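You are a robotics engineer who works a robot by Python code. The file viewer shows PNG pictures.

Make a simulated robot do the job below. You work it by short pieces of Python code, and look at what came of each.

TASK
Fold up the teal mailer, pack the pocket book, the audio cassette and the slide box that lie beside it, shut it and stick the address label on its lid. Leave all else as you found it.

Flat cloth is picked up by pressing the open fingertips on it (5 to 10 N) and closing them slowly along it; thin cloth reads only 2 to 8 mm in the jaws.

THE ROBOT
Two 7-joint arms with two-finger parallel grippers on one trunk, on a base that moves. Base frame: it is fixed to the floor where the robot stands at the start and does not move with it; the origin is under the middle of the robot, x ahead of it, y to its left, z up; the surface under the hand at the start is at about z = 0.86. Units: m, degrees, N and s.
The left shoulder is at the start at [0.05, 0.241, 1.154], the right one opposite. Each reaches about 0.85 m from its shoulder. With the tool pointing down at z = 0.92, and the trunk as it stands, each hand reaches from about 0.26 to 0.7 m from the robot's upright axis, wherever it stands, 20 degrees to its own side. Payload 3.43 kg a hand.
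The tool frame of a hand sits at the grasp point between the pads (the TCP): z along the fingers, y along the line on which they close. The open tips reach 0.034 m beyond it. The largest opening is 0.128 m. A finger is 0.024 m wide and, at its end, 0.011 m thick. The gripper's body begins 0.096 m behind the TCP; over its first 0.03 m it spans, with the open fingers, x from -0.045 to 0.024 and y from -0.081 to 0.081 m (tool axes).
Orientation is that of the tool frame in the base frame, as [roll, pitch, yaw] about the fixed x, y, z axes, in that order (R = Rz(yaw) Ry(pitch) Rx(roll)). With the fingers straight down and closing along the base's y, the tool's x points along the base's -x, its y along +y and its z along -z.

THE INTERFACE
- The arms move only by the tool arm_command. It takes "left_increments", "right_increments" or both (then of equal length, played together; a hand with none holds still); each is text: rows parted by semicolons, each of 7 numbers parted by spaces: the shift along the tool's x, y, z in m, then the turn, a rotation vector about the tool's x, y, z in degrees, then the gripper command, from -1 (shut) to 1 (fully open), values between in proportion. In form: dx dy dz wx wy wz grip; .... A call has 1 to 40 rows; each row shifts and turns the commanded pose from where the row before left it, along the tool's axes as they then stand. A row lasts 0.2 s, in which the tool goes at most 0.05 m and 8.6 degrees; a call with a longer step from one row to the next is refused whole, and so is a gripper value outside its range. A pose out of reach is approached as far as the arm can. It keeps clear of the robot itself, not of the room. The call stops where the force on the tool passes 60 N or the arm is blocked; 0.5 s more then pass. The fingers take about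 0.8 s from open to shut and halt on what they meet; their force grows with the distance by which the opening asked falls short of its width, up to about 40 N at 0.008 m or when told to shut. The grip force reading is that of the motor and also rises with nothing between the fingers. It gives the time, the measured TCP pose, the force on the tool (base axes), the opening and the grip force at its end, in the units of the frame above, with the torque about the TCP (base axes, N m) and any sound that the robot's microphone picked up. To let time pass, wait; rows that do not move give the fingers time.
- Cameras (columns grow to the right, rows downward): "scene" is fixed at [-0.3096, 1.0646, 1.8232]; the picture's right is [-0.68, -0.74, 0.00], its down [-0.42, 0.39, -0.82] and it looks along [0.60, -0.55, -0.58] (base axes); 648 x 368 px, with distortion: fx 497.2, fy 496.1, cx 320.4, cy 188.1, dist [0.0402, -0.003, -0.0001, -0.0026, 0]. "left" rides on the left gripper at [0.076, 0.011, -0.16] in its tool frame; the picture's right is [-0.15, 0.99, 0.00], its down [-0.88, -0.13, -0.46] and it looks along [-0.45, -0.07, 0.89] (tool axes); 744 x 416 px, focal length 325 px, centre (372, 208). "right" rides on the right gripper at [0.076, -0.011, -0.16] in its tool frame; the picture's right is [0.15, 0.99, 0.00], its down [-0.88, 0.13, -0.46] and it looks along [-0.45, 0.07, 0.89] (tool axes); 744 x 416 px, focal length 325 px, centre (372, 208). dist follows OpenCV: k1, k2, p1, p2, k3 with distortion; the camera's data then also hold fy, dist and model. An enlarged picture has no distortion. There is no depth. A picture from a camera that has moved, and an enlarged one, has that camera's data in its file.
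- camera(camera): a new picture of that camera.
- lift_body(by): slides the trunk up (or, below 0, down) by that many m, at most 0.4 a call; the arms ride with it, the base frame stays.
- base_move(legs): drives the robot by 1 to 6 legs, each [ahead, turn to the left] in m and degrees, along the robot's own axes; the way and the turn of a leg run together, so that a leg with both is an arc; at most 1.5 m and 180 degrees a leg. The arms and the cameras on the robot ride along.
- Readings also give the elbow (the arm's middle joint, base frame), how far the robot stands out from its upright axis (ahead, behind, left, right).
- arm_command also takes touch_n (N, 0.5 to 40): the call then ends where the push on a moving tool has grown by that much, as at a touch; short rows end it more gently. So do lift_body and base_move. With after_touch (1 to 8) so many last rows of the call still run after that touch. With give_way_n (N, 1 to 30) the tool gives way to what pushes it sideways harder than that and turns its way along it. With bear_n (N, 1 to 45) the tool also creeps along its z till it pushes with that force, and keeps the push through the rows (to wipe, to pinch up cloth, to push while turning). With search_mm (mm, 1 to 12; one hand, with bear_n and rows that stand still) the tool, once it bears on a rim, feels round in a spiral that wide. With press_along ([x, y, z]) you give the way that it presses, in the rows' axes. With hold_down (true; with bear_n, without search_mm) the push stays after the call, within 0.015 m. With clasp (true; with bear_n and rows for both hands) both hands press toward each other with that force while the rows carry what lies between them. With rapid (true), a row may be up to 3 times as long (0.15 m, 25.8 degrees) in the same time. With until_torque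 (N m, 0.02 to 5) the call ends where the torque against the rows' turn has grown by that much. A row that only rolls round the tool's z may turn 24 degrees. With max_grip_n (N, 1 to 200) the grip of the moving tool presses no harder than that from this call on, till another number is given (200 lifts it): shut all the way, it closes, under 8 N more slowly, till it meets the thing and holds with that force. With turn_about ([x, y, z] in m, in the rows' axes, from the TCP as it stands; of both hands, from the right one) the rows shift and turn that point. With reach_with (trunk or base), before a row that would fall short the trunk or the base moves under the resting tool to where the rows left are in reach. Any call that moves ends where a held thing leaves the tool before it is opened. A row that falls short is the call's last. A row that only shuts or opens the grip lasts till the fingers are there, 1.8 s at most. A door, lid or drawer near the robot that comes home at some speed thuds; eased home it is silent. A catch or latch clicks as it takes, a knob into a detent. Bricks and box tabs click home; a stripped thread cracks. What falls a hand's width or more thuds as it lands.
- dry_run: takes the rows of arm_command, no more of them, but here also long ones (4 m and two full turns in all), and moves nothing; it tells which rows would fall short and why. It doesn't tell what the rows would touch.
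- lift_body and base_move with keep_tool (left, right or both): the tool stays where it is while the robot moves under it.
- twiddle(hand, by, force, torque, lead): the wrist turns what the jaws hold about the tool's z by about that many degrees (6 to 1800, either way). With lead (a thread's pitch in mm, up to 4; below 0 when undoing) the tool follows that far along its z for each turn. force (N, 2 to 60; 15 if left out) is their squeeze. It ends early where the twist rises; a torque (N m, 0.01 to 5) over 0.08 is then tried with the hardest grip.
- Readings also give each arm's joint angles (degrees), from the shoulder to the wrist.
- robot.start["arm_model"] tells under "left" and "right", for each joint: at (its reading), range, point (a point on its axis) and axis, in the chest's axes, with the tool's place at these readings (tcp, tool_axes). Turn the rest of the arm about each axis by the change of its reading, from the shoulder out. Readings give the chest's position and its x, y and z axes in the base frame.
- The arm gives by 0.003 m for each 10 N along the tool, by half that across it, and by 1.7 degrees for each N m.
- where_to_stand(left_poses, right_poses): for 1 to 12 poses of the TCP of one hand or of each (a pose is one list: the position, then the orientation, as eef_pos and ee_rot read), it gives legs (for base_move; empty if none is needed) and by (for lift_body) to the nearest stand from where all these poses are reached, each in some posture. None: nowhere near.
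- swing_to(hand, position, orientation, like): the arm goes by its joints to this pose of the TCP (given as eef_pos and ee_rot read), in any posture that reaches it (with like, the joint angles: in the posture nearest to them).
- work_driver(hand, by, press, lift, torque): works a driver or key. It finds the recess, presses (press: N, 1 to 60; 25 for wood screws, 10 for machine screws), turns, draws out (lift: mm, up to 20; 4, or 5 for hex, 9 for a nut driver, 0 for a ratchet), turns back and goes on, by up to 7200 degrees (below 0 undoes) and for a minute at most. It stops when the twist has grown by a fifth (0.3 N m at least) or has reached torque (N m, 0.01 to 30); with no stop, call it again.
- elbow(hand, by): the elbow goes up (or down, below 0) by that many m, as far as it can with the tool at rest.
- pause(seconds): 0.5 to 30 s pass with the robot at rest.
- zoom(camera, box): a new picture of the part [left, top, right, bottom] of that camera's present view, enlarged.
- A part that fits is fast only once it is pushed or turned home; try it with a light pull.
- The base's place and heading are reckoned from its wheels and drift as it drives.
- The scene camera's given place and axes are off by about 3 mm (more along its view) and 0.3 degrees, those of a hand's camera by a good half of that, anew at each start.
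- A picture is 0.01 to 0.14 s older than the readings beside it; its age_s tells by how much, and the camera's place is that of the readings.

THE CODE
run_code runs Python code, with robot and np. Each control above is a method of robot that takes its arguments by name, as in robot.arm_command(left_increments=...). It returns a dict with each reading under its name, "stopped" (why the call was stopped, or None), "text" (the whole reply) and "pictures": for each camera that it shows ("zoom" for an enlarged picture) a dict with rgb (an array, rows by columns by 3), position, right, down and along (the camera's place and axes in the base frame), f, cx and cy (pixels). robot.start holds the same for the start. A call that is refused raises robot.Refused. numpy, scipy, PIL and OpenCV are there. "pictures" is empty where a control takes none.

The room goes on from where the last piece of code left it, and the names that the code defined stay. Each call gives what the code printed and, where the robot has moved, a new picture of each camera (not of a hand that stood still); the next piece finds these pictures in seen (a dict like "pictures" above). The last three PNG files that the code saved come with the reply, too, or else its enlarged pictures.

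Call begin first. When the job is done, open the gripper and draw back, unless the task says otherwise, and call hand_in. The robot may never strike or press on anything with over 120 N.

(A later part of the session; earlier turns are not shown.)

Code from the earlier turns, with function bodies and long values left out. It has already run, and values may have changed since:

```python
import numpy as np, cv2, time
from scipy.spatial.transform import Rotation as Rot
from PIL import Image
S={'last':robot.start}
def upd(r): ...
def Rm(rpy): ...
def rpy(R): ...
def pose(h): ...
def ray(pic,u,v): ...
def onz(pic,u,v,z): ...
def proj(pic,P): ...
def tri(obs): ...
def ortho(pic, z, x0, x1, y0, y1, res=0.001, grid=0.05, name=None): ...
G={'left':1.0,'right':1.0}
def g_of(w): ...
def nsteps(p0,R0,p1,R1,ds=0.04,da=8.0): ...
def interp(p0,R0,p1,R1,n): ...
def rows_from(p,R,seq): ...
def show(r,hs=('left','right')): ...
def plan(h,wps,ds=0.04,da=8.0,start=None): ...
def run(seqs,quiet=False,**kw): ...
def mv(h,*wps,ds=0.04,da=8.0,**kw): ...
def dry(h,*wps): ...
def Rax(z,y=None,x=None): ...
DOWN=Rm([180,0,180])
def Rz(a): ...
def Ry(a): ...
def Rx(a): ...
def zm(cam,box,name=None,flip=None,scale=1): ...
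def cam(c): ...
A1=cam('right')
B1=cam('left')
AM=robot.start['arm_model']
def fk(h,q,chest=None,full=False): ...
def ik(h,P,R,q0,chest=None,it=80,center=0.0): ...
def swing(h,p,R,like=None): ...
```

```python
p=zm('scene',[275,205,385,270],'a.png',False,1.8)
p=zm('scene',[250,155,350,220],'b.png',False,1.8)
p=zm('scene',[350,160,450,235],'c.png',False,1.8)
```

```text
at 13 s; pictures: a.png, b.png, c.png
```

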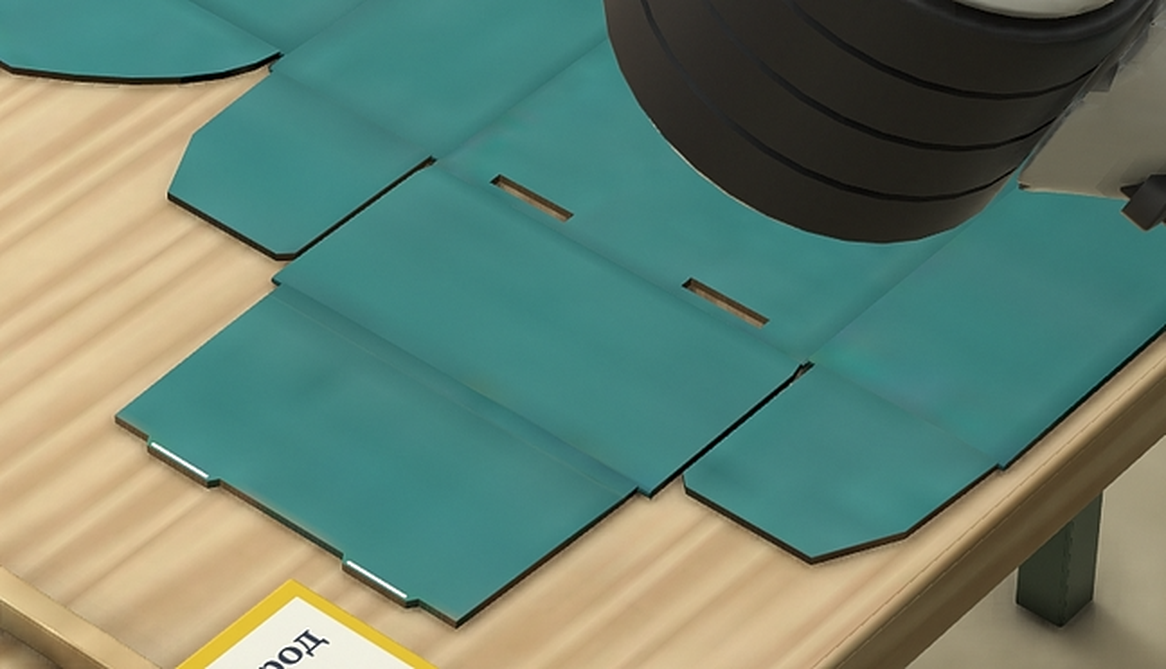

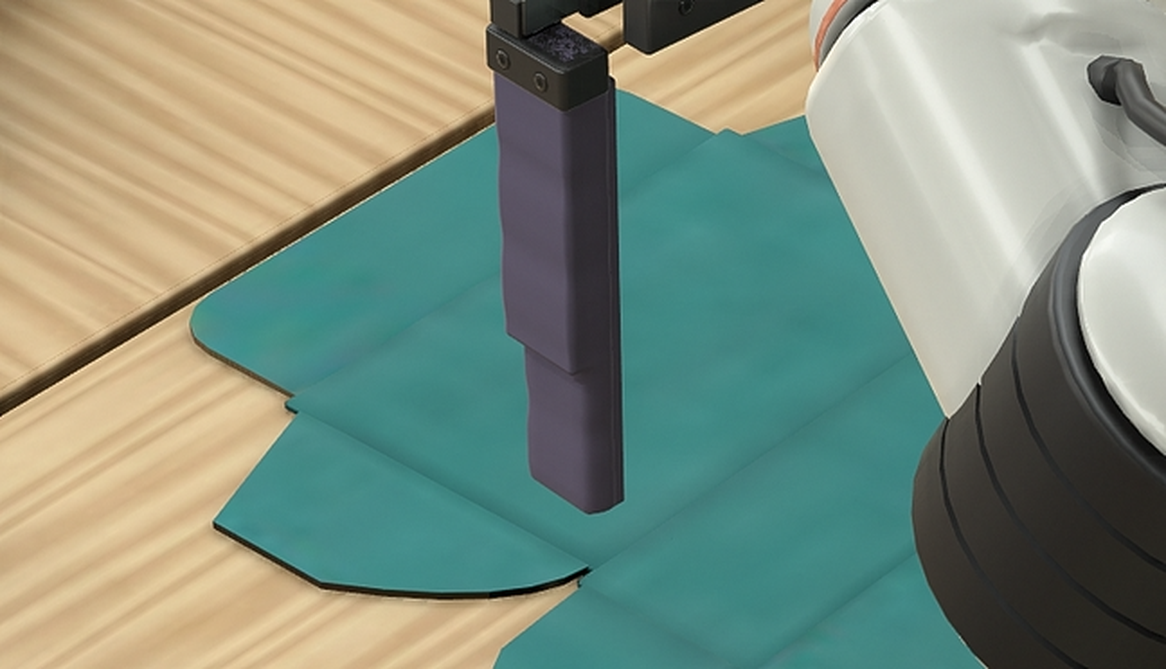

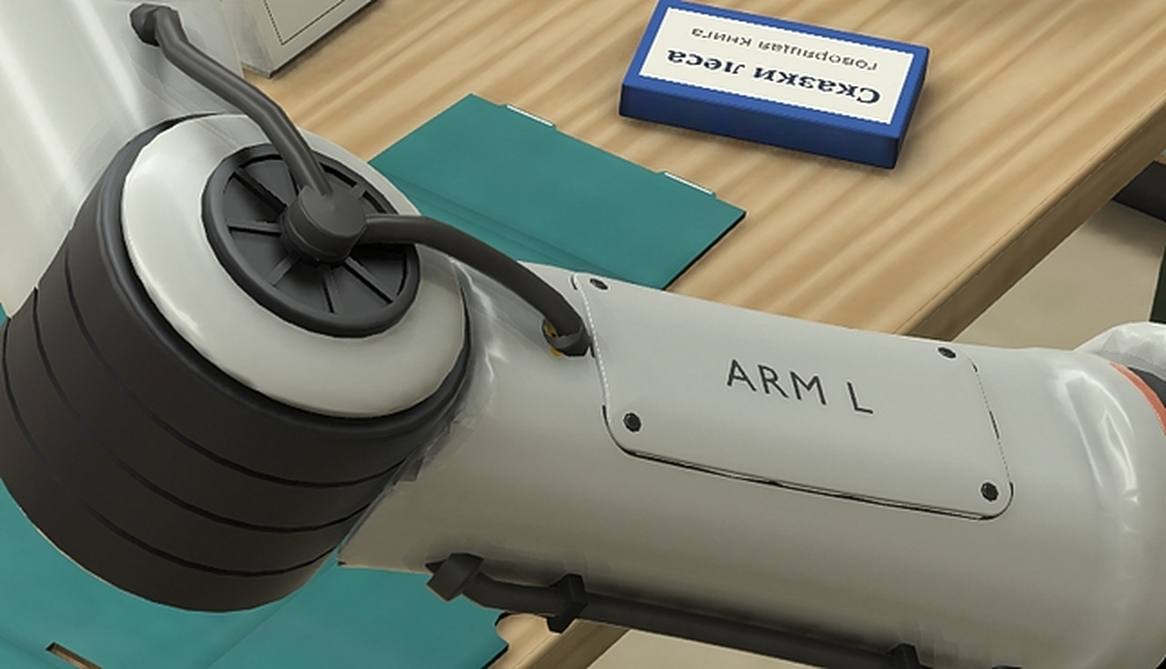

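```python
SC0=cam('scene')
r=mv('right',([0.45,-0.2,1.12],DOWN),quiet=True)
r=upd(robot.base_move(legs=[[-0.10,0],[0,30],[0.1676,0],[0,-23.6]]))
show(r);print(r['robot x, y, heading'],r['chest position'],r['stands out'])
```

```text
t=19.4 stop=None
 left p=[0.4553, 0.488, 1.1197] r=[180.0, 0.0, -173.9] F=[-0.2, 0.3, 0.7] T=[0.0, 0.0, -0.01] w=0.1281 gf=0.1 q=[127.3, 57.6, -104.9, 88.8, -70.6, 107.4, -148.4]
 right p=[0.5158, -0.0666, 1.1212] r=[180.0, 0.0, -174.1] F=[-0.4, 0.1, -0.3] T=[-0.02, 0.03, -0.02] w=0.1281 gf=0.0 q=[119.8, 39.7, -94.1, 92.4, -66.2, 103.8, -125.2] 
[0.0477, 0.0789, 5.9] [0.044, 0.0835, 1.1544] [0.498, 0.28, 0.559, 0.488]
at 19 s; pictures: scene, right, left
```

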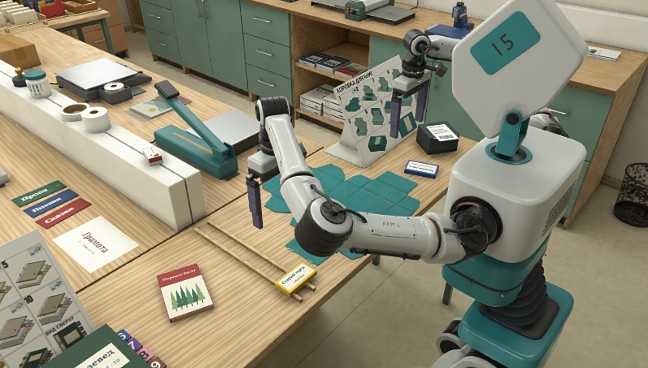

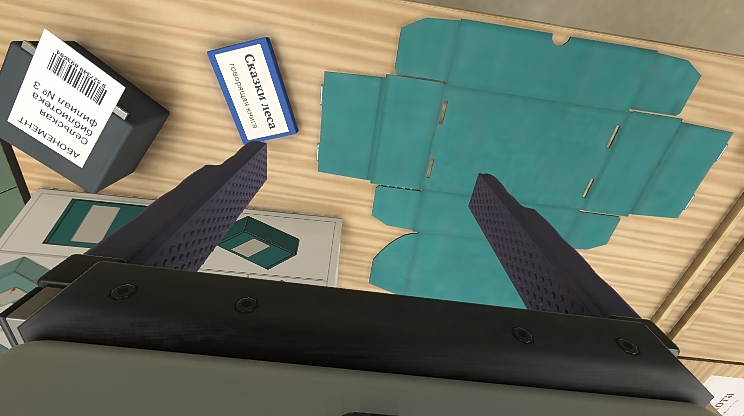

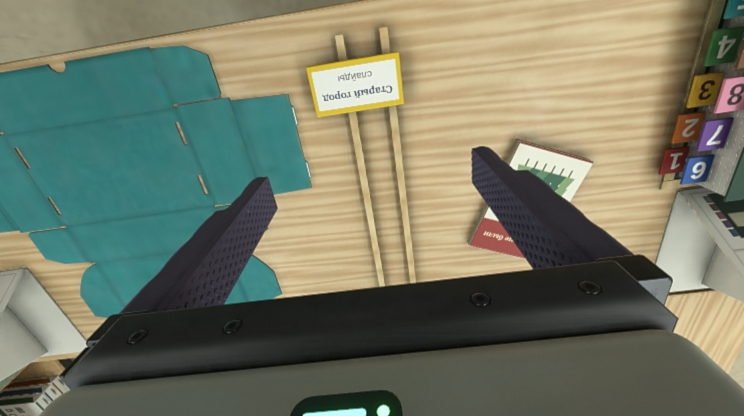

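```python
YAW=6.5
D0=Rz(YAW)@DOWN
r=run({'right':plan('right',[([0.442,-0.10,0.93],D0,-1)]),'left':plan('left',[([0.63,0.41,0.93],D0,-1)])})
def still(h,n=3,g=None,**kw):
    p,R=pose(h); return run({h:[(p,R,G[h] if g is None else g)]*n},**kw)
for h in ('right','left'):
    p,R=pose(h)
    r=mv(h,(p+[0,0,-0.05],D0),ds=0.002,touch_n=3)
    r=still(h)
    p,R=pose(h)
    r=mv(h,(p+[0,0,0.02],D0),quiet=True)
```

```text
t=21.3 stop=None
 right p=[0.4397, -0.1013, 0.9285] r=[-179.9, 0.1, -173.7] F=[-0.7, -0.1, 0.3] T=[0.0, -0.03, 0.01] w=0.0000 gf=31.0 q=[103.4, 56.3, -103.4, 123.5, -85.1, 84.1, -114.1]
 left p=[0.629, 0.4106, 0.9301] r=[179.9, -0.5, -173.5] F=[-0.3, 0.2, -0.1] T=[0.01, -0.03, 0.01] w=0.0000 gf=31.5 q=[98.0, 26.8, -106.2, 51.5, -76.4, 85.1, -156.5] 
  >> left joints allow a turn about the tool's z of: [10.0, -330.0] | right joints allow a turn about the tool's z of: [290.0, -50.0]
t=25.9 stop=stopped in row 21 (right hand): the force on the tool changed by as much as was asked; the commanded pose now lies on the row's line, as far along as the tool got
 right p=[0.4417, -0.1005, 0.8937] r=[-179.9, 0.0, -173.2] F=[-0.3, 0.0, 1.8] T=[-0.04, 0.02, 0.0] w=0.0000 gf=31.1 q=[99.2, 55.7, -106.4, 123.1, -90.4, 79.9, -114.1] 
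  >> right joints allow a turn about the tool's z of: [280.0, -50.0] | stopped in row 21 (right hand): the force on the tool changed by as much as was asked; the commanded pose now lies on the row's line, as far along as the tool got
t=26.6 stop=None
 right p=[0.4417, -0.1006, 0.8937] r=[180.0, 0.0, -173.2] F=[0.0, 0.2, 0.4] T=[0.0, -0.01, 0.01] w=0.0000 gf=31.2 q=[99.2, 55.7, -106.4, 123.1, -90.4, 79.9, -114.1] 
  >> right joints allow a turn about the tool's z of: [280.0, -50.0]
t=32.0 stop=stopped in row 21 (left hand): the force on the tool changed by as much as was asked; the commanded pose now lies on the row's line, as far along as the tool got
 left p=[0.629, 0.4086, 0.8941] r=[179.9, -0.1, -173.5] F=[0.2, 0.1, -0.2] T=[-0.02, -0.01, 0.0] w=0.0000 gf=31.2 q=[94.2, 26.8, -106.6, 51.8, -77.8, 81.1, -156.1] 
  >> left joints allow a turn about the tool's z of: [10.0, -330.0] | stopped in row 21 (left hand): the force on the tool changed by as much as was asked; the commanded pose now lies on the row's line, as far along as the tool got
t=32.7 stop=None
 left p=[0.629, 0.4086, 0.8942] r=[179.9, -0.1, -173.5] F=[0.2, 0.4, -0.6] T=[0.01, 0.01, 0.01] w=0.0000 gf=31.0 q=[94.2, 26.8, -106.6, 51.8, -77.8, 81.1, -156.1] 
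  >> left joints allow a turn about the tool's z of: [10.0, -330.0]
at 33 s; pictures: scene, right, left
```

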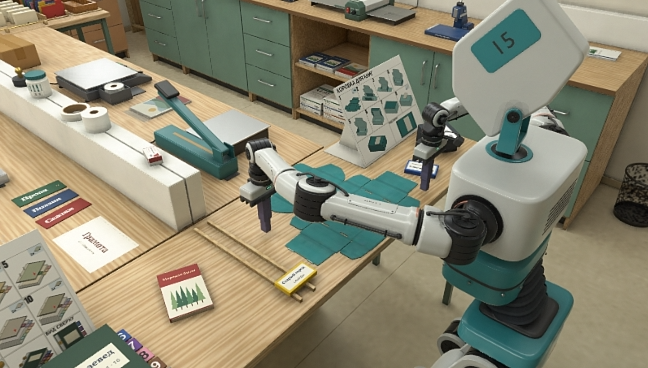

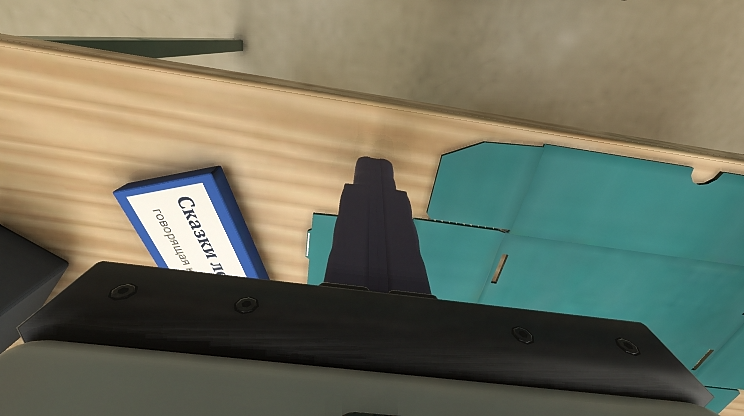

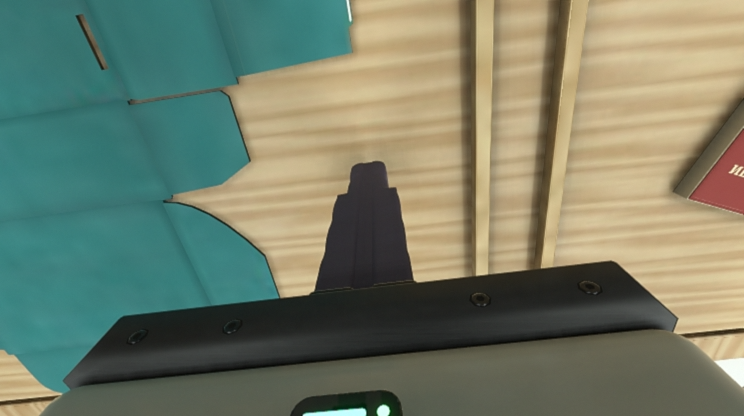

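```python
ZT=0.860
CMD={}
def cpose(h): return CMD[h] if CMD.get(h) is not None else pose(h)
def plan(h,wps,ds=0.04,da=8.0,start=None):
    p,R=start if start is not None else cpose(h); g=G[h]; seq=[]
    for w in wps:
        p1=p if w[0] is None else np.array(w[0],float)
        R1=R if len(w)<2 or w[1] is None else (w[1] if np.ndim(w[1])==2 else Rm(w[1]))
        if len(w)>2 and w[2] is not None: g=w[2]
        for a,b in interp(p,R,p1,R1,nsteps(p,R,p1,R1,ds,da)): seq.append((a,b,g))
        p,R=p1,R1
    return seq
def run(seqs,quiet=False,**kw):
    n=max(len(s) for s in seqs.values())
    for h in seqs: seqs[h]=list(seqs[h])+[seqs[h][-1]]*(n-len(seqs[h]))
    for i in range(0,n,40):
        a={};st={}
        for h in seqs:
            a[h+'_increments']=rows_from(*cpose(h),seqs[h][i:i+40]); st[h]=seqs[h][min(i+39,n-1)]
        r=upd(robot.arm_command(**a,**kw))
        bad=bool(r['stopped']) or 'out of reach' in r['text'] or any(k in kw for k in ('bear_n','give_way_n'))
        for h in seqs:
            G[h]=st[h][2]; CMD[h]=None if bad else st[h][:2]
        if r['stopped'] or 'out of reach' in r['text']: break
    if (not quiet) or r['stopped'] or 'out of reach' in r['text']: show(r,tuple(seqs))
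    return r
def still(h,n=3,g=None,**kw):
    p,R=cpose(h); return run({h:[(p,R,G[h] if g is None else g)]*n},**kw)
def sync(*hs):
    r=run({h:[(*cpose(h),G[h])]*3 for h in hs},quiet=True)
    for h in hs:
        if CMD.get(h) is not None:
            print(h,'sync diff mm',(pose(h)[0]-CMD[h][0])*1000,'deg',np.degrees(Rot.from_matrix(pose(h)[1]@CMD[h][1].T).as_rotvec()))
        CMD[h]=pose(h)
def show(r,hs=('left','right')):
    s='t=%.1f stop=%s'%(r['time'],r['stopped'])
    for h in hs:
        s+='\n %s p=%s r=%s F=%s T=%s w=%.4f gf=%.1f q=%s'%(h,r[h+'_eef_pos'],r[h+'_ee_rot'],r[h+'_force'],r[h+'_torque'],r[h+'_gripper_width'],r[h+'_finger_force'],np.round(r[h+'_joint angles']).astype(int))
    known=('time:','left_','right_','trunk travel','robot x','stands out','chest','left joints allow','right joints allow','stopped in')
    ex=[l for l in r['text'].split('\n') if l.strip() and not l.startswith(known)]
    print(s, ('\n  >> '+' | '.join(ex)) if ex else '')
def hires(c,k=2,box=None):
    base=cam(c);H,W=base['rgb'].shape[:2]
    out=dict(base);out['f']=base['f']*k;out['fy']=base['f']*k;out['cx']=base['cx']*k;out['cy']=base['cy']*k;out['dist']=None
    im=cv2.resize(base['rgb'],(W*k,H*k),interpolation=cv2.INTER_CUBIC)
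    uu,vv=np.meshgrid(np.arange(W*k)+0.5,np.arange(H*k)+0.5)
    D=np.array(base['along'])+((uu-out['cx'])/out['f'])[...,None]*np.array(base['right'])+((vv-out['cy'])/out['f'])[...,None]*np.array(base['down'])
    for i in range(k):
        for j in range(k):
            b=[max(0,j*W//k-4),max(0,i*H//k-2),min(W,(j+1)*W//k+4),min(H,(i+1)*H//k+2)]
            if box is not None and (b[2]<box[0] or b[0]>box[2] or b[3]<box[1] or b[1]>box[3]): continue
            z=zm(c,b)
            uv=proj(z,np.array(z['position'])+D.reshape(-1,3)).reshape(H*k,W*k,2).astype(np.float32)
            w=cv2.remap(z['rgb'],uv[...,0]-0.5,uv[...,1]-0.5,cv2.INTER_CUBIC)
            m=(uv[...,0]>1)&(uv[...,0]<z['rgb'].shape[1]-1)&(uv[...,1]>1)&(uv[...,1]<z['rgb'].shape[0]-1)
            im[m]=w[m]
    out['rgb']=im;return out
sync('left','right')
r=run({'right':plan('right',[([0.46,-0.08,1.05],D0),([0.50,0.12,1.13],D0)]),'left':plan('left',[([0.55,0.45,1.05],D0)])})
sync('left','right')
V1=hires('right',2)
z=zm('right',[200,50,400,150]);print({a:b for a,b in z.items() if a!='rgb'});print({a:b for a,b in V1.items() if a!='rgb'})
Image.fromarray(V1['rgb']).save('a.png')
ortho(V1,0.863,0.35,0.8,-0.15,0.45,0.0005,name='b.png')
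```

```text
left sync diff mm [-0.3  0.4  0.4] deg [0. 0. 0.]
right sync diff mm [-0.1  0.   0.1] deg [0. 0. 0.]
t=36.6 stop=None
 right p=[0.4995, 0.12, 1.1304] r=[-179.8, -0.1, -173.2] F=[0.1, -0.5, -0.1] T=[0.04, 0.0, -0.02] w=0.0000 gf=31.4 q=[ 118    9  -91   74  -64  101 -114]
 left p=[0.5496, 0.4504, 1.0492] r=[179.8, 0.0, -173.5] F=[0.1, 0.1, -0.5] T=[0.0, 0.04, 0.0] w=0.0000 gf=30.8 q=[ 113   44 -104   74  -75   97 -150] 
left sync diff mm [-0.1  0.7 -1.1] deg [ 0.0994  0.0112 -0.1   ]
right sync diff mm [-0.4  0.2  0.5] deg [ 0.0115 -0.0993  0.2   ]
{'position': array([0.4255, 0.0999, 1.2904]), 'right': array([-0.2609,  0.9654, -0.0003]), 'down': array([0.8588, 0.2321, 0.4566]), 'along': array([ 0.4409,  0.1189, -0.8897]), 'f': 1210.3, 'cx': 639.8, 'cy': 609.8, 'age_s': 0.102}
{'position': array([0.4255, 0.0999, 1.2904]), 'right': array([-0.2609,  0.9654, -0.0003]), 'down': array([0.8588, 0.2321, 0.4566]), 'along': array([ 0.4409,  0.1189, -0.8897]), 'f': 650.6, 'cx': 744.0, 'cy': 416.0, 'age_s': 0.102, 'fy': 650.6, 'dist': None}
at 37 s; pictures: scene, right, left, a.png, b.png
```

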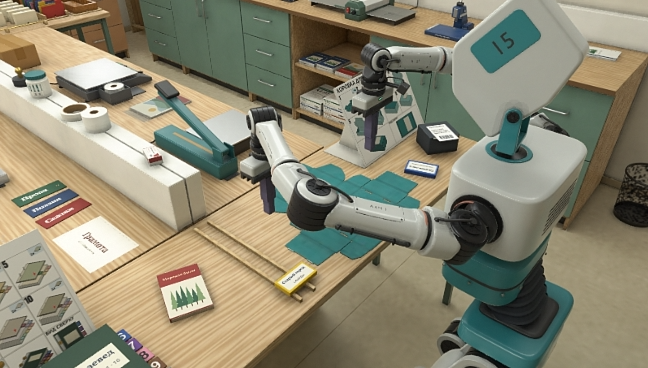

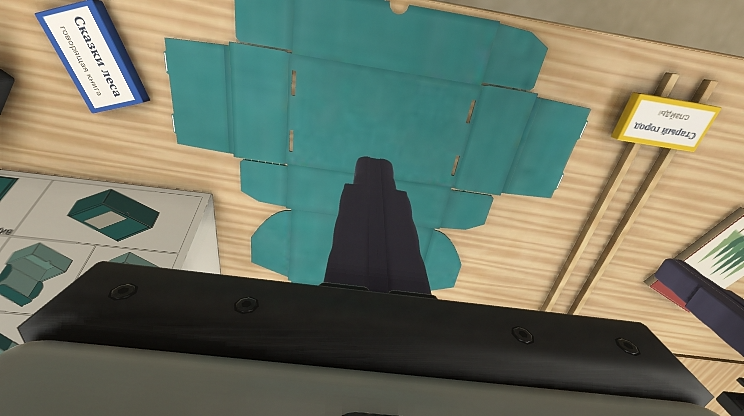

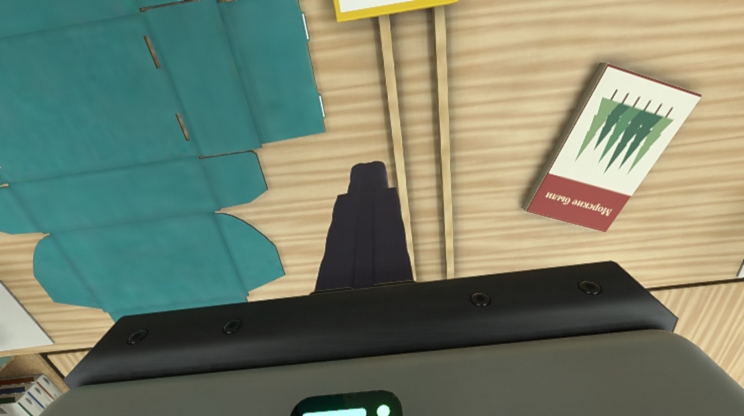

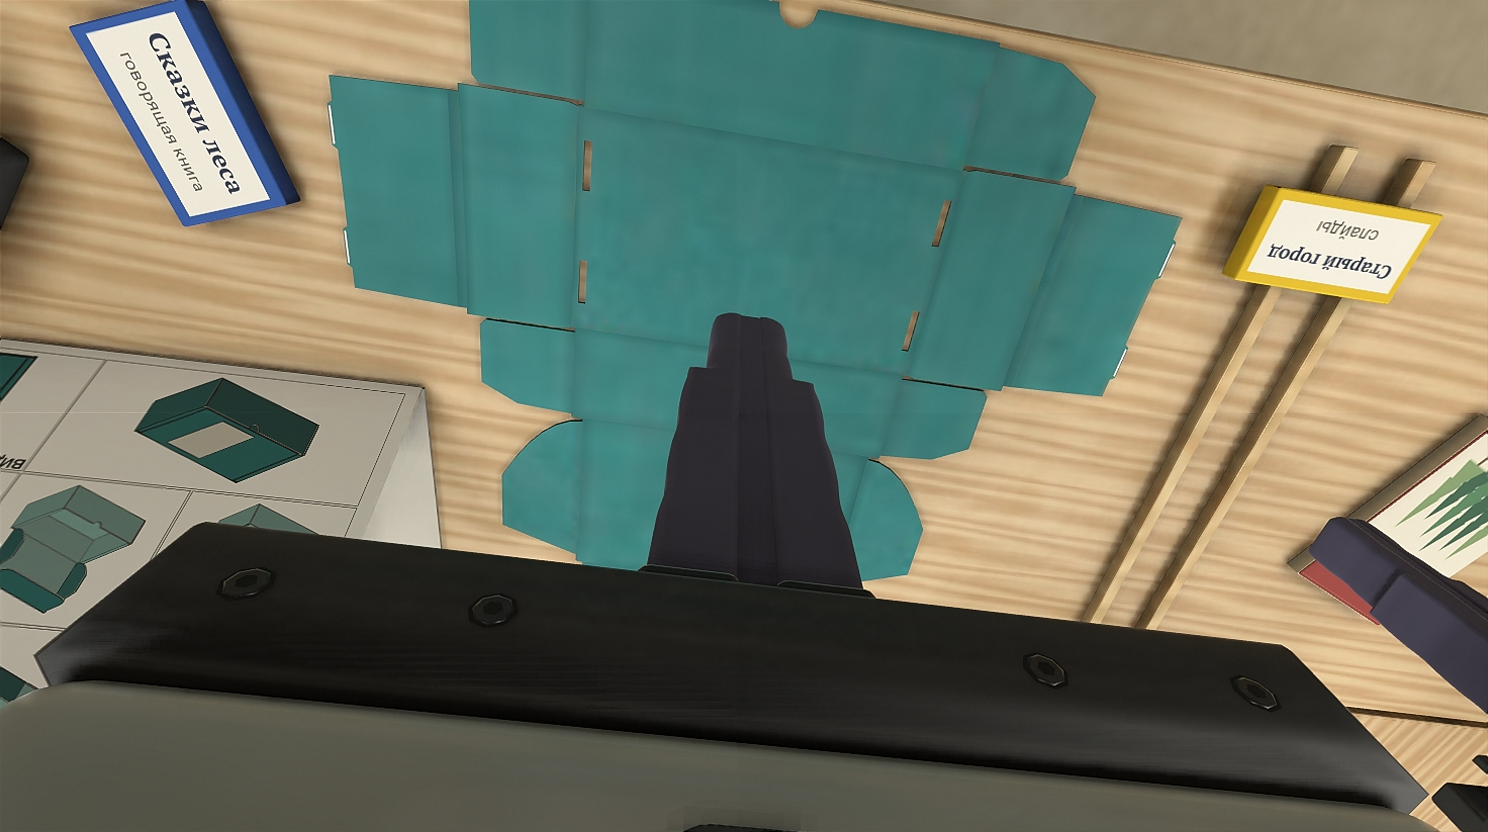

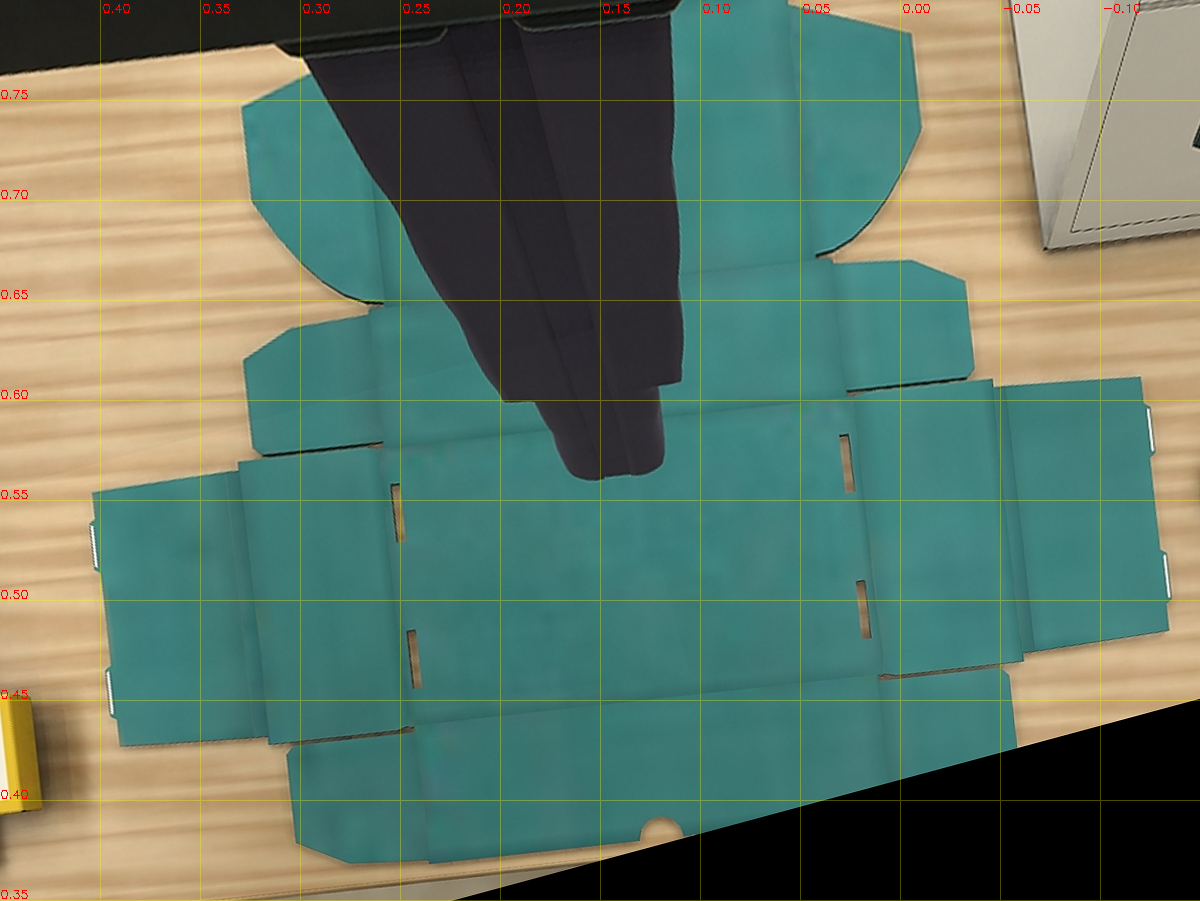

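```python
BF={'o':np.array([0.5195,0.1346,ZT]),'yaw':6.35}
def W(u,v=None,w=None):
    p=np.array(u,float) if v is None else np.array([u,v,w],float)
    return BF['o']+p@Rz(BF['yaw']).T
def B(p): return (np.array(p,float)-BF['o'])@Rz(BF['yaw'])
def WR(R): return Rz(BF['yaw'])@R
def orthoB(pic,w,u0,u1,v0,v1,res=0.0005,grid=0.02,name=None):
    p=dict(pic);Rb=Rz(BF['yaw'])
    p['position']=B(pic['position'])
    for k in ('right','down','along'): p[k]=np.array(pic[k])@Rb
    return ortho(p,w,u0,u1,v0,v1,res,grid,name)
views=[]
def grab(h,k=2):
    sync(h); p=hires(h,k); p['hand']=h; p['tool']=pose(h); views.append(p); return p
V1['hand']='right';V1['tool']=pose('right');views.append(V1)
for wp in [(W(-0.06,0,0.22),WR(DOWN)),(W(0.0,-0.06,0.2),WR(Rz(60)@DOWN)),(W(0.03,-0.06,0.2),WR(Rz(100)@DOWN)),(W(-0.02,0.0,0.2),WR(Rz(-35)@DOWN)),(W(0.12,0,0.2),WR(DOWN))]:
    r=mv('right',wp,quiet=True);grab('right')
r=mv('right',(W(-0.05,-0.25,0.22),WR(DOWN)),quiet=True)
for wp in [(W(-0.06,0,0.22),WR(DOWN)),(W(0.0,0.06,0.2),WR(Rz(-60)@DOWN)),(W(0.03,0.06,0.2),WR(Rz(-100)@DOWN)),(W(-0.02,0.0,0.2),WR(Rz(10)@DOWN))]:
    r=mv('left',wp,quiet=True);grab('left')
r=mv('left',(W(-0.05,0.3,0.22),WR(DOWN)))
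orthoB(views[1],0.003,-0.16,0.12,-0.29,0.29,0.0004,name='a.png')
orthoB(views[5],0.003,0.04,0.36,-0.22,0.22,0.0004,name='b.png')
```

```text
right sync diff mm [ 1.0319 -0.2639 -0.9   ] deg [-0.0994 -0.011  -0.05  ]
right sync diff mm [-0.6361  1.2319 -1.1   ] deg [-0.0105  0.2234 -0.4502]
t=43.3 stop=None
 right p=[0.5266, 0.0744, 1.0605] r=[179.7, 0.0, -114.2] F=[-0.1, 0.2, -0.7] T=[-0.02, 0.01, 0.0] w=0.0000 gf=31.4 q=[  94   16  -71   83  -88  111 -172] 
  >> right hand out of reach, approached as far as the arm can: row 1 (row 1: joint 7 at its end (1 is at the shoulder); short by 0.005 m and 7.0 degrees)
right sync diff mm [-0.1  0.1 -0.1] deg [-0.0817 -0.1826  0.2   ]
right sync diff mm [-0.5227  1.812   0.9   ] deg [-0.0877  0.0481 -0.15  ]
t=49.3 stop=None
 right p=[0.6356, 0.1451, 1.0602] r=[179.8, 0.2, -174.6] F=[-0.4, -0.5, 0.3] T=[-0.03, 0.0, 0.0] w=0.0000 gf=31.3 q=[ 105  -17  -94   13  -78  102 -149] 
  >> right hand out of reach, approached as far as the arm can: row 5 (row 5: the arm is stretched; short by 0.004 m and 1.0 degrees)
right sync diff mm [-0.6  0.4  0.3] deg [ 0.0094 -0.0996  0.    ]
left sync diff mm [-0.1681 -1.0639  1.1   ] deg [-0.3092  0.0661  0.0503]
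left sync diff mm [-1.3639 -0.6319  1.5   ] deg [ 0.0379 -0.2204 -0.0498]
t=59.1 stop=None
 left p=[0.5118, 0.1946, 1.0611] r=[179.7, 0.2, 126.1] F=[-0.5, -0.2, 0.4] T=[0.02, 0.0, -0.01] w=0.0000 gf=32.0 q=[  92   16  -65   84  -92  115 -172] 
  >> left hand out of reach, approached as far as the arm can: row 1 (row 1: joint 6, 7 at its end (1 is at the shoulder); short by 0.007 m and 8.0 degrees)
left sync diff mm [ 0.3 -0.1 -0.2] deg [0.0808 0.0589 0.    ]
left sync diff mm [-0.4227  0.112   0.2   ] deg [ 0.0799  0.44   -0.1507]
t=65.0 stop=None
 left p=[0.436, 0.4277, 1.0818] r=[-179.8, 0.3, -173.5] F=[-0.3, 1.4, 0.1] T=[0.0, -0.01, 0.0] w=0.0000 gf=30.9 q=[ 110   59  -85  103  -74  108 -132]
at 65 s; pictures: scene, right, left, a.png, b.png
```

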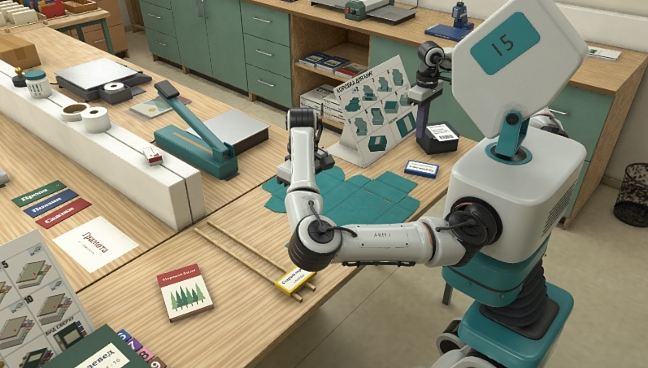

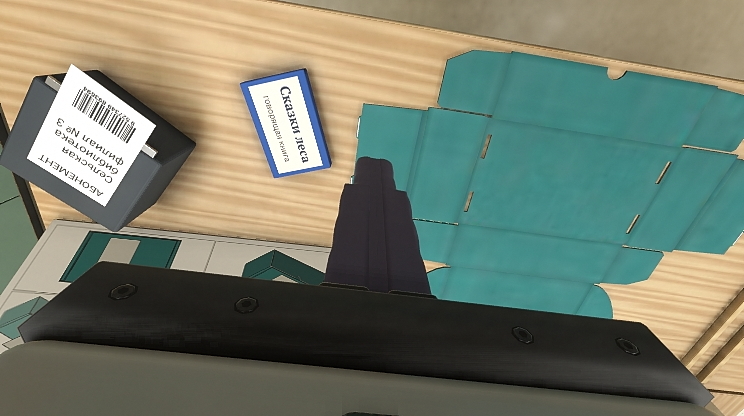

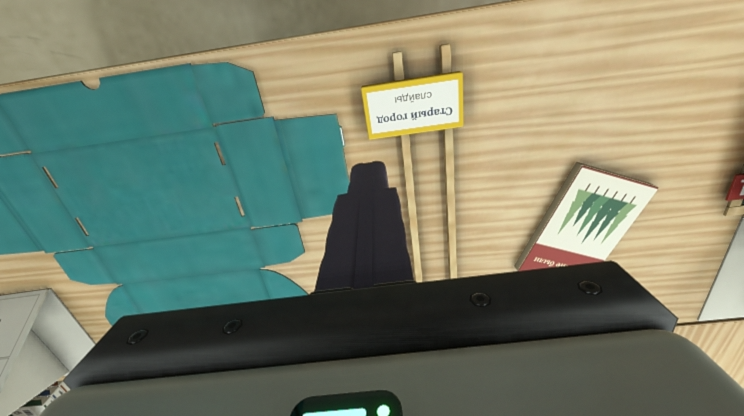

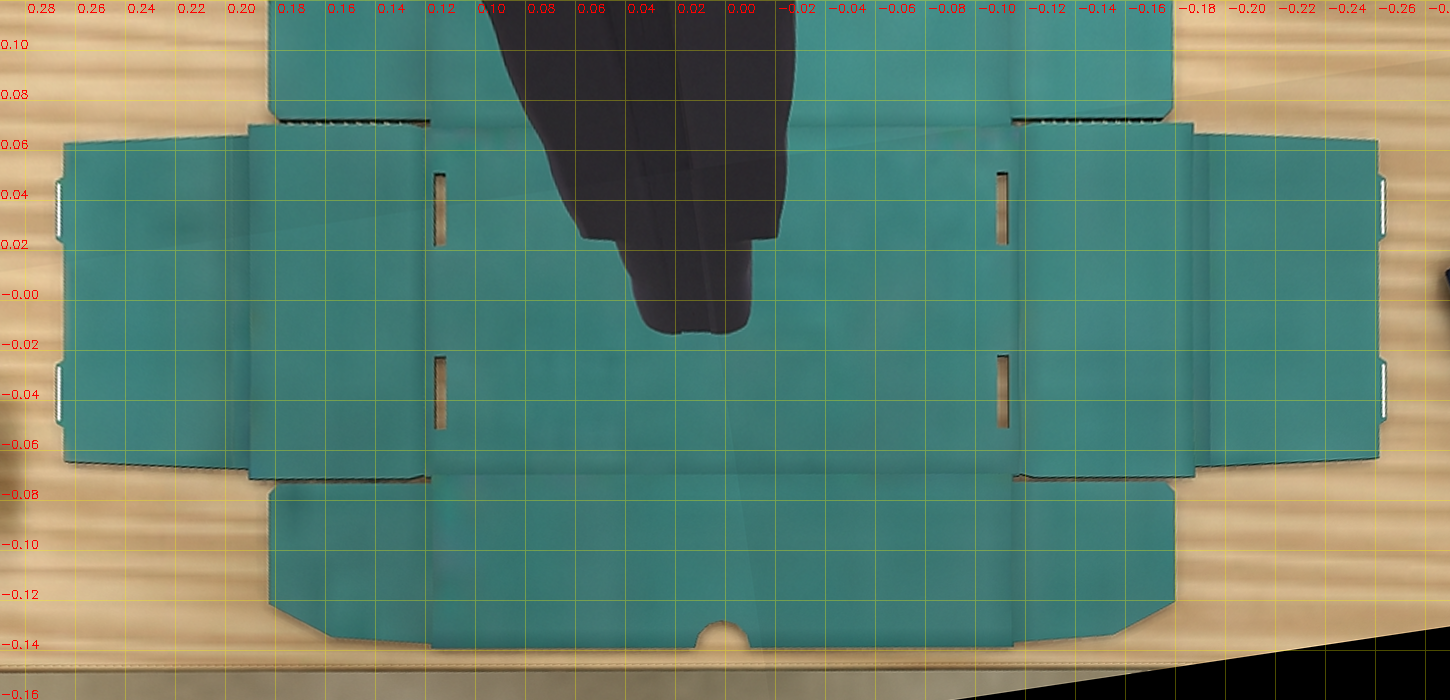

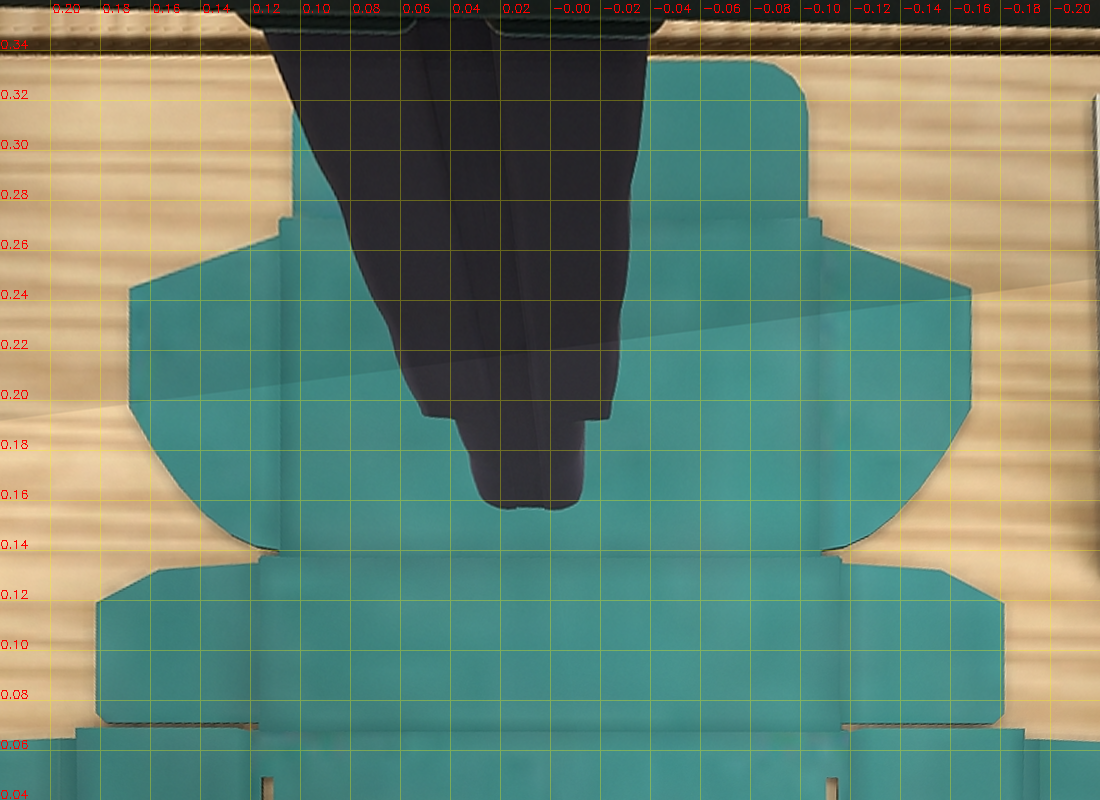

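```python
from scipy.optimize import least_squares
def slotobs(pic,su=0.0365,sv=0.1128,w=0.0025,marg=0.008):
    out={}
    for a in (-1,1):
        for b in (-1,1):
            u,v=a*su,b*sv;res=0.0002
            uv=proj(pic,W(u,v,w))[0];H,Wd=pic['rgb'].shape[:2]
            if not(20<uv[0]<Wd-20 and 20<uv[1]<H-20): continue
            im=orthoB(pic,w,u-0.0145-marg,u+0.0145+marg,v-marg,v+marg,res,0).astype(float)
            t=(im[...,1]-im[...,0]);ref=np.median(t)
            if ref<25: continue
            m=(t<ref*0.35).astype(np.uint8)
            n,lab,st,cen=cv2.connectedComponentsWithStats(m)
            if n<2: continue
            k=1+np.argmax(st[1:,4]);x,y,ww,hh,ar=st[k]
            if not(0.025<hh*res<0.034 and 0.003<ww*res<0.008): continue
            uu=u+0.0145+marg-cen[k][1]*res;vv=v+marg-cen[k][0]*res
            out[(a,b)]=(np.array([uu,vv]),proj(pic,W(uu,vv,w))[0])
    return out
OBS=[]
for i,p in enumerate(views):
    o=slotobs(p);OBS.append(o);print(i,p['hand'],{k:np.round(v[0]*1000,1).tolist() for k,v in o.items()})
def corr(pic,x):
    # x: rotvec(3) and shift(3) in the camera's own axes
    p=dict(pic);C=np.stack([pic['right'],pic['down'],pic['along']],1)
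    C2=C@Rot.from_rotvec(x[:3]).as_matrix()
    p['right'],p['down'],p['along']=C2.T;p['position']=np.array(pic['position'])+C@x[3:6];return p
def resid(x):
    r=[]
    for p,o in zip(views,OBS):
        pc=corr(p,x[0:6] if p['hand']=='right' else x[6:12])
        for (a,b),(m,uv) in o.items():
            P=W(np.array([x[12],x[13],0])+Rz(x[14])@np.array([a*x[15],b*x[16],0.0025]))
            r+=list((onz(pc,*uv,P[2])-P)[:2]/0.0006)
    r+=list(x[0:3]/0.003)+list(x[3:6]/0.002)+list(x[6:9]/0.003)+list(x[9:12]/0.002)
    return np.array(r)
sol=least_squares(resid,np.r_[np.zeros(15),0.0365,0.1128],x_scale=0.001)
print(sol.x, np.sqrt(np.mean(sol.fun**2)))
```

```text
0 right {(-1, -1): [-36.9, -112.8], (-1, 1): [-36.6, 113.4], (1, -1): [36.6, -112.8], (1, 1): [36.8, 113.3]}
1 right {(-1, -1): [-36.5, -111.3], (-1, 1): [-37.0, 114.3], (1, -1): [36.8, -110.9], (1, 1): [36.3, 114.4]}
2 right {(-1, -1): [-36.9, -112.5], (-1, 1): [-37.2, 113.6], (1, -1): [36.9, -112.4]}
3 right {(-1, -1): [-36.2, -113.8], (-1, 1): [-36.3, 111.8], (1, -1): [37.2, -113.7]}
4 right {(-1, -1): [-36.0, -112.2], (-1, 1): [-36.1, 114.3], (1, -1): [37.8, -112.1], (1, 1): [37.6, 114.4]}
5 right {(1, -1): [34.6, -112.8], (1, 1): [34.6, 113.3]}
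6 left {(-1, -1): [-31.9, -114.0], (-1, 1): [-31.3, 109.4], (1, -1): [40.9, -114.2], (1, 1): [41.5, 109.3]}
7 left {(-1, -1): [-33.9, -117.1], (-1, 1): [-33.4, 107.1], (1, 1): [39.3, 107.1]}
8 left {(-1, -1): [-34.9, -116.8], (-1, 1): [-34.4, 107.3], (1, 1): [38.4, 107.2]}
9 left {(-1, -1): [-29.4, -113.4], (-1, 1): [-28.6, 109.6], (1, -1): [43.2, -113.7], (1, 1): [43.8, 109.4]}
[-0.0006 -0.0011  0.0039 -0.0009  0.0002  0.0039  0.0008  0.0024  0.0016  0.0006 -0.0037 -0.003   0.0015  0.     -0.201   0.0363  0.112 ] 1.0267838047257198
at 65 s; pictures: none, as the robot has not moved
```

```python
CC={'right':sol.x[0:6].copy(),'left':sol.x[6:12].copy(),'scene':np.zeros(6)}
BF['o']=W(sol.x[12],sol.x[13],0);BF['yaw']+=sol.x[14];print(BF)
def cam(c): return corr(robot.camera(camera=c)['pictures'][c],CC[c])
def zm(c,box,name=None,flip=None,scale=1):
    p=corr(robot.zoom(camera=c,box=[int(b) for b in box])['pictures']['zoom'],CC[c])
    if name: sv(p['rgb'],name,flip,scale)
    return p
def sv(im,name,flip=False,scale=1):
    im=Image.fromarray(np.ascontiguousarray(im[::-1,::-1] if flip else im))
    if scale!=1: im=im.resize((int(im.width*scale),int(im.height*scale)),Image.LANCZOS)
    im.save(name)
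TH=0.0025
def mir(pts): return [(a,-b) for a,b in pts]
def sym(pts): return pts+mir(pts)[::-1]
ear=[(0.072,0.1158),(0.072,0.177),(0.076,0.180),(0.120,0.180),(0.133,0.156),(0.136,0.1158)]
dust=[(0.141,0.108),(0.147,0.128),(0.165,0.147),(0.198,0.167),(0.244,0.167),(0.266,0.108)]
PAN={ # name: parent, hinge point (u,v), hinge axis, outline
'floor':(None,None,None,sym([(-0.0695,0.119),(0.0695,0.119)])),
'F':('floor',(-0.0695,0),(0,1),sym([(-0.0695,0.1158),(-0.138,0.1158)])),
'K':('floor',(0.0695,0),(0,-1),sym([(0.0695,0.1158),(0.1385,0.1158)])),
'lid':('K',(0.1385,0),(0,-1),sym([(0.1385,0.108),(0.273,0.108)])),
'tuck':('lid',(0.273,0),(0,-1),sym([(0.273,0.1025),(0.32,0.1025),(0.331,0.096),(0.336,0.085)]))}
for s,n in ((1,'L'),(-1,'R')):
    f=lambda pts:[(a,s*b) for a,b in pts]
    PAN['eF'+n]=('F',(0,s*0.1158),(s,0),f([(-a,b) for a,b in ear]))
    PAN['eK'+n]=('K',(0,s*0.1158),(s,0),f(ear))
    PAN['d'+n]=('lid',(0,s*0.108),(s,0),f(dust))
    PAN['S'+n]=('floor',(0,s*0.119),(s,0),f([(-0.0703,0.119),(-0.0703,0.188),(0.0703,0.188),(0.0703,0.119)]))
    PAN['p'+n]=('S'+n,(0,s*0.188),(s,0),f([(-0.0665,0.188),(-0.0665,0.1945),(0.0665,0.1945),(0.0665,0.188)]))
    PAN['I'+n]=('p'+n,(0,s*0.1945),(s,0),f([(-0.066,0.1945),(-0.063,0.2615),(-0.049,0.2615),(-0.048,0.2645),(-0.025,0.2645),(-0.024,0.2615),(0.024,0.2615),(0.025,0.2645),(0.048,0.2645),(0.049,0.2615),(0.063,0.2615),(0.066,0.1945)]))
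ANG={k:0.0 for k in PAN}
def ptf(n,ang=None):
    ang=ANG if ang is None else ang
    par,hp,ax,_=PAN[n]
    if par is None: return np.eye(3),np.zeros(3)
    R0,t0=ptf(par,ang);p=np.array([hp[0],hp[1],TH/2]);R=Rot.from_rotvec(np.array([ax[0],ax[1],0.])*np.radians(ang.get(n,0))).as_matrix()
    return R0@R,R0@(p-R@p)+t0
def ppt(n,u,v,w=None,ang=None):
    R,t=ptf(n,ang);return R@np.array([u,v,TH/2 if w is None else w])+t
def overlay(pic,name=None,ang=None,scale=1.0,flip=False,only=None):
    im=cv2.resize(np.ascontiguousarray(pic['rgb']),None,fx=scale,fy=scale,interpolation=cv2.INTER_CUBIC)
    for n in (only or PAN):
        P=np.array([W(ppt(n,a,b,None,ang)) for a,b in PAN[n][3]])
        if ((P-pic['position'])@pic['along']).min()<0.02: continue
        uv=proj(pic,P)*scale-0.5
        cv2.polylines(im,[np.round(uv*16).astype(np.int32)],True,(255,60,0),1,cv2.LINE_AA,4)
    if name: sv(im,name,flip)
    return im
r=mv('left',(W(0.0,0.05,0.10),WR(DOWN)),(W(0.0,0.05,0.045),WR(DOWN)),quiet=True);sync('left')
r=mv('left',(W(0.0,0.05,0.03),WR(DOWN)),ds=0.001,touch_n=3);r=still('left');print(B(pose('left')[0]))
r=mv('left',(W(0.0,0.05,0.08),WR(DOWN)),quiet=True)
overlay(corr(views[1],CC['right']),'a.png')
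SC1=zm('scene',[250,150,430,275]);overlay(SC1,'b.png',scale=2)
```

```text
{'o': array([0.521 , 0.1348, 0.86  ]), 'yaw': np.float64(6.14902509528328)}
left sync diff mm [ 2.2403 -0.712  -0.1   ] deg [-0.0674 -0.309  -0.0493]
t=71.0 stop=stopped in row 12 (left hand): the force on the tool changed by as much as was asked; the commanded pose now lies on the row's line, as far along as the tool got
 left p=[0.5163, 0.1848, 0.8974] r=[-179.9, 0.3, -173.9] F=[0.0, -0.4, -0.3] T=[0.0, 0.0, 0.01] w=0.0000 gf=31.2 q=[  92   19  -97   88  -88   84 -111] 
t=71.6 stop=None
 left p=[0.5163, 0.1847, 0.8974] r=[-179.9, 0.3, -173.9] F=[-0.4, 0.5, -0.2] T=[0.01, 0.01, -0.02] w=0.0000 gf=30.9 q=[  92   19  -97   88  -88   84 -111] 
[0.0007 0.0501 0.0374]
at 72 s; pictures: scene, left, a.png, b.png
```

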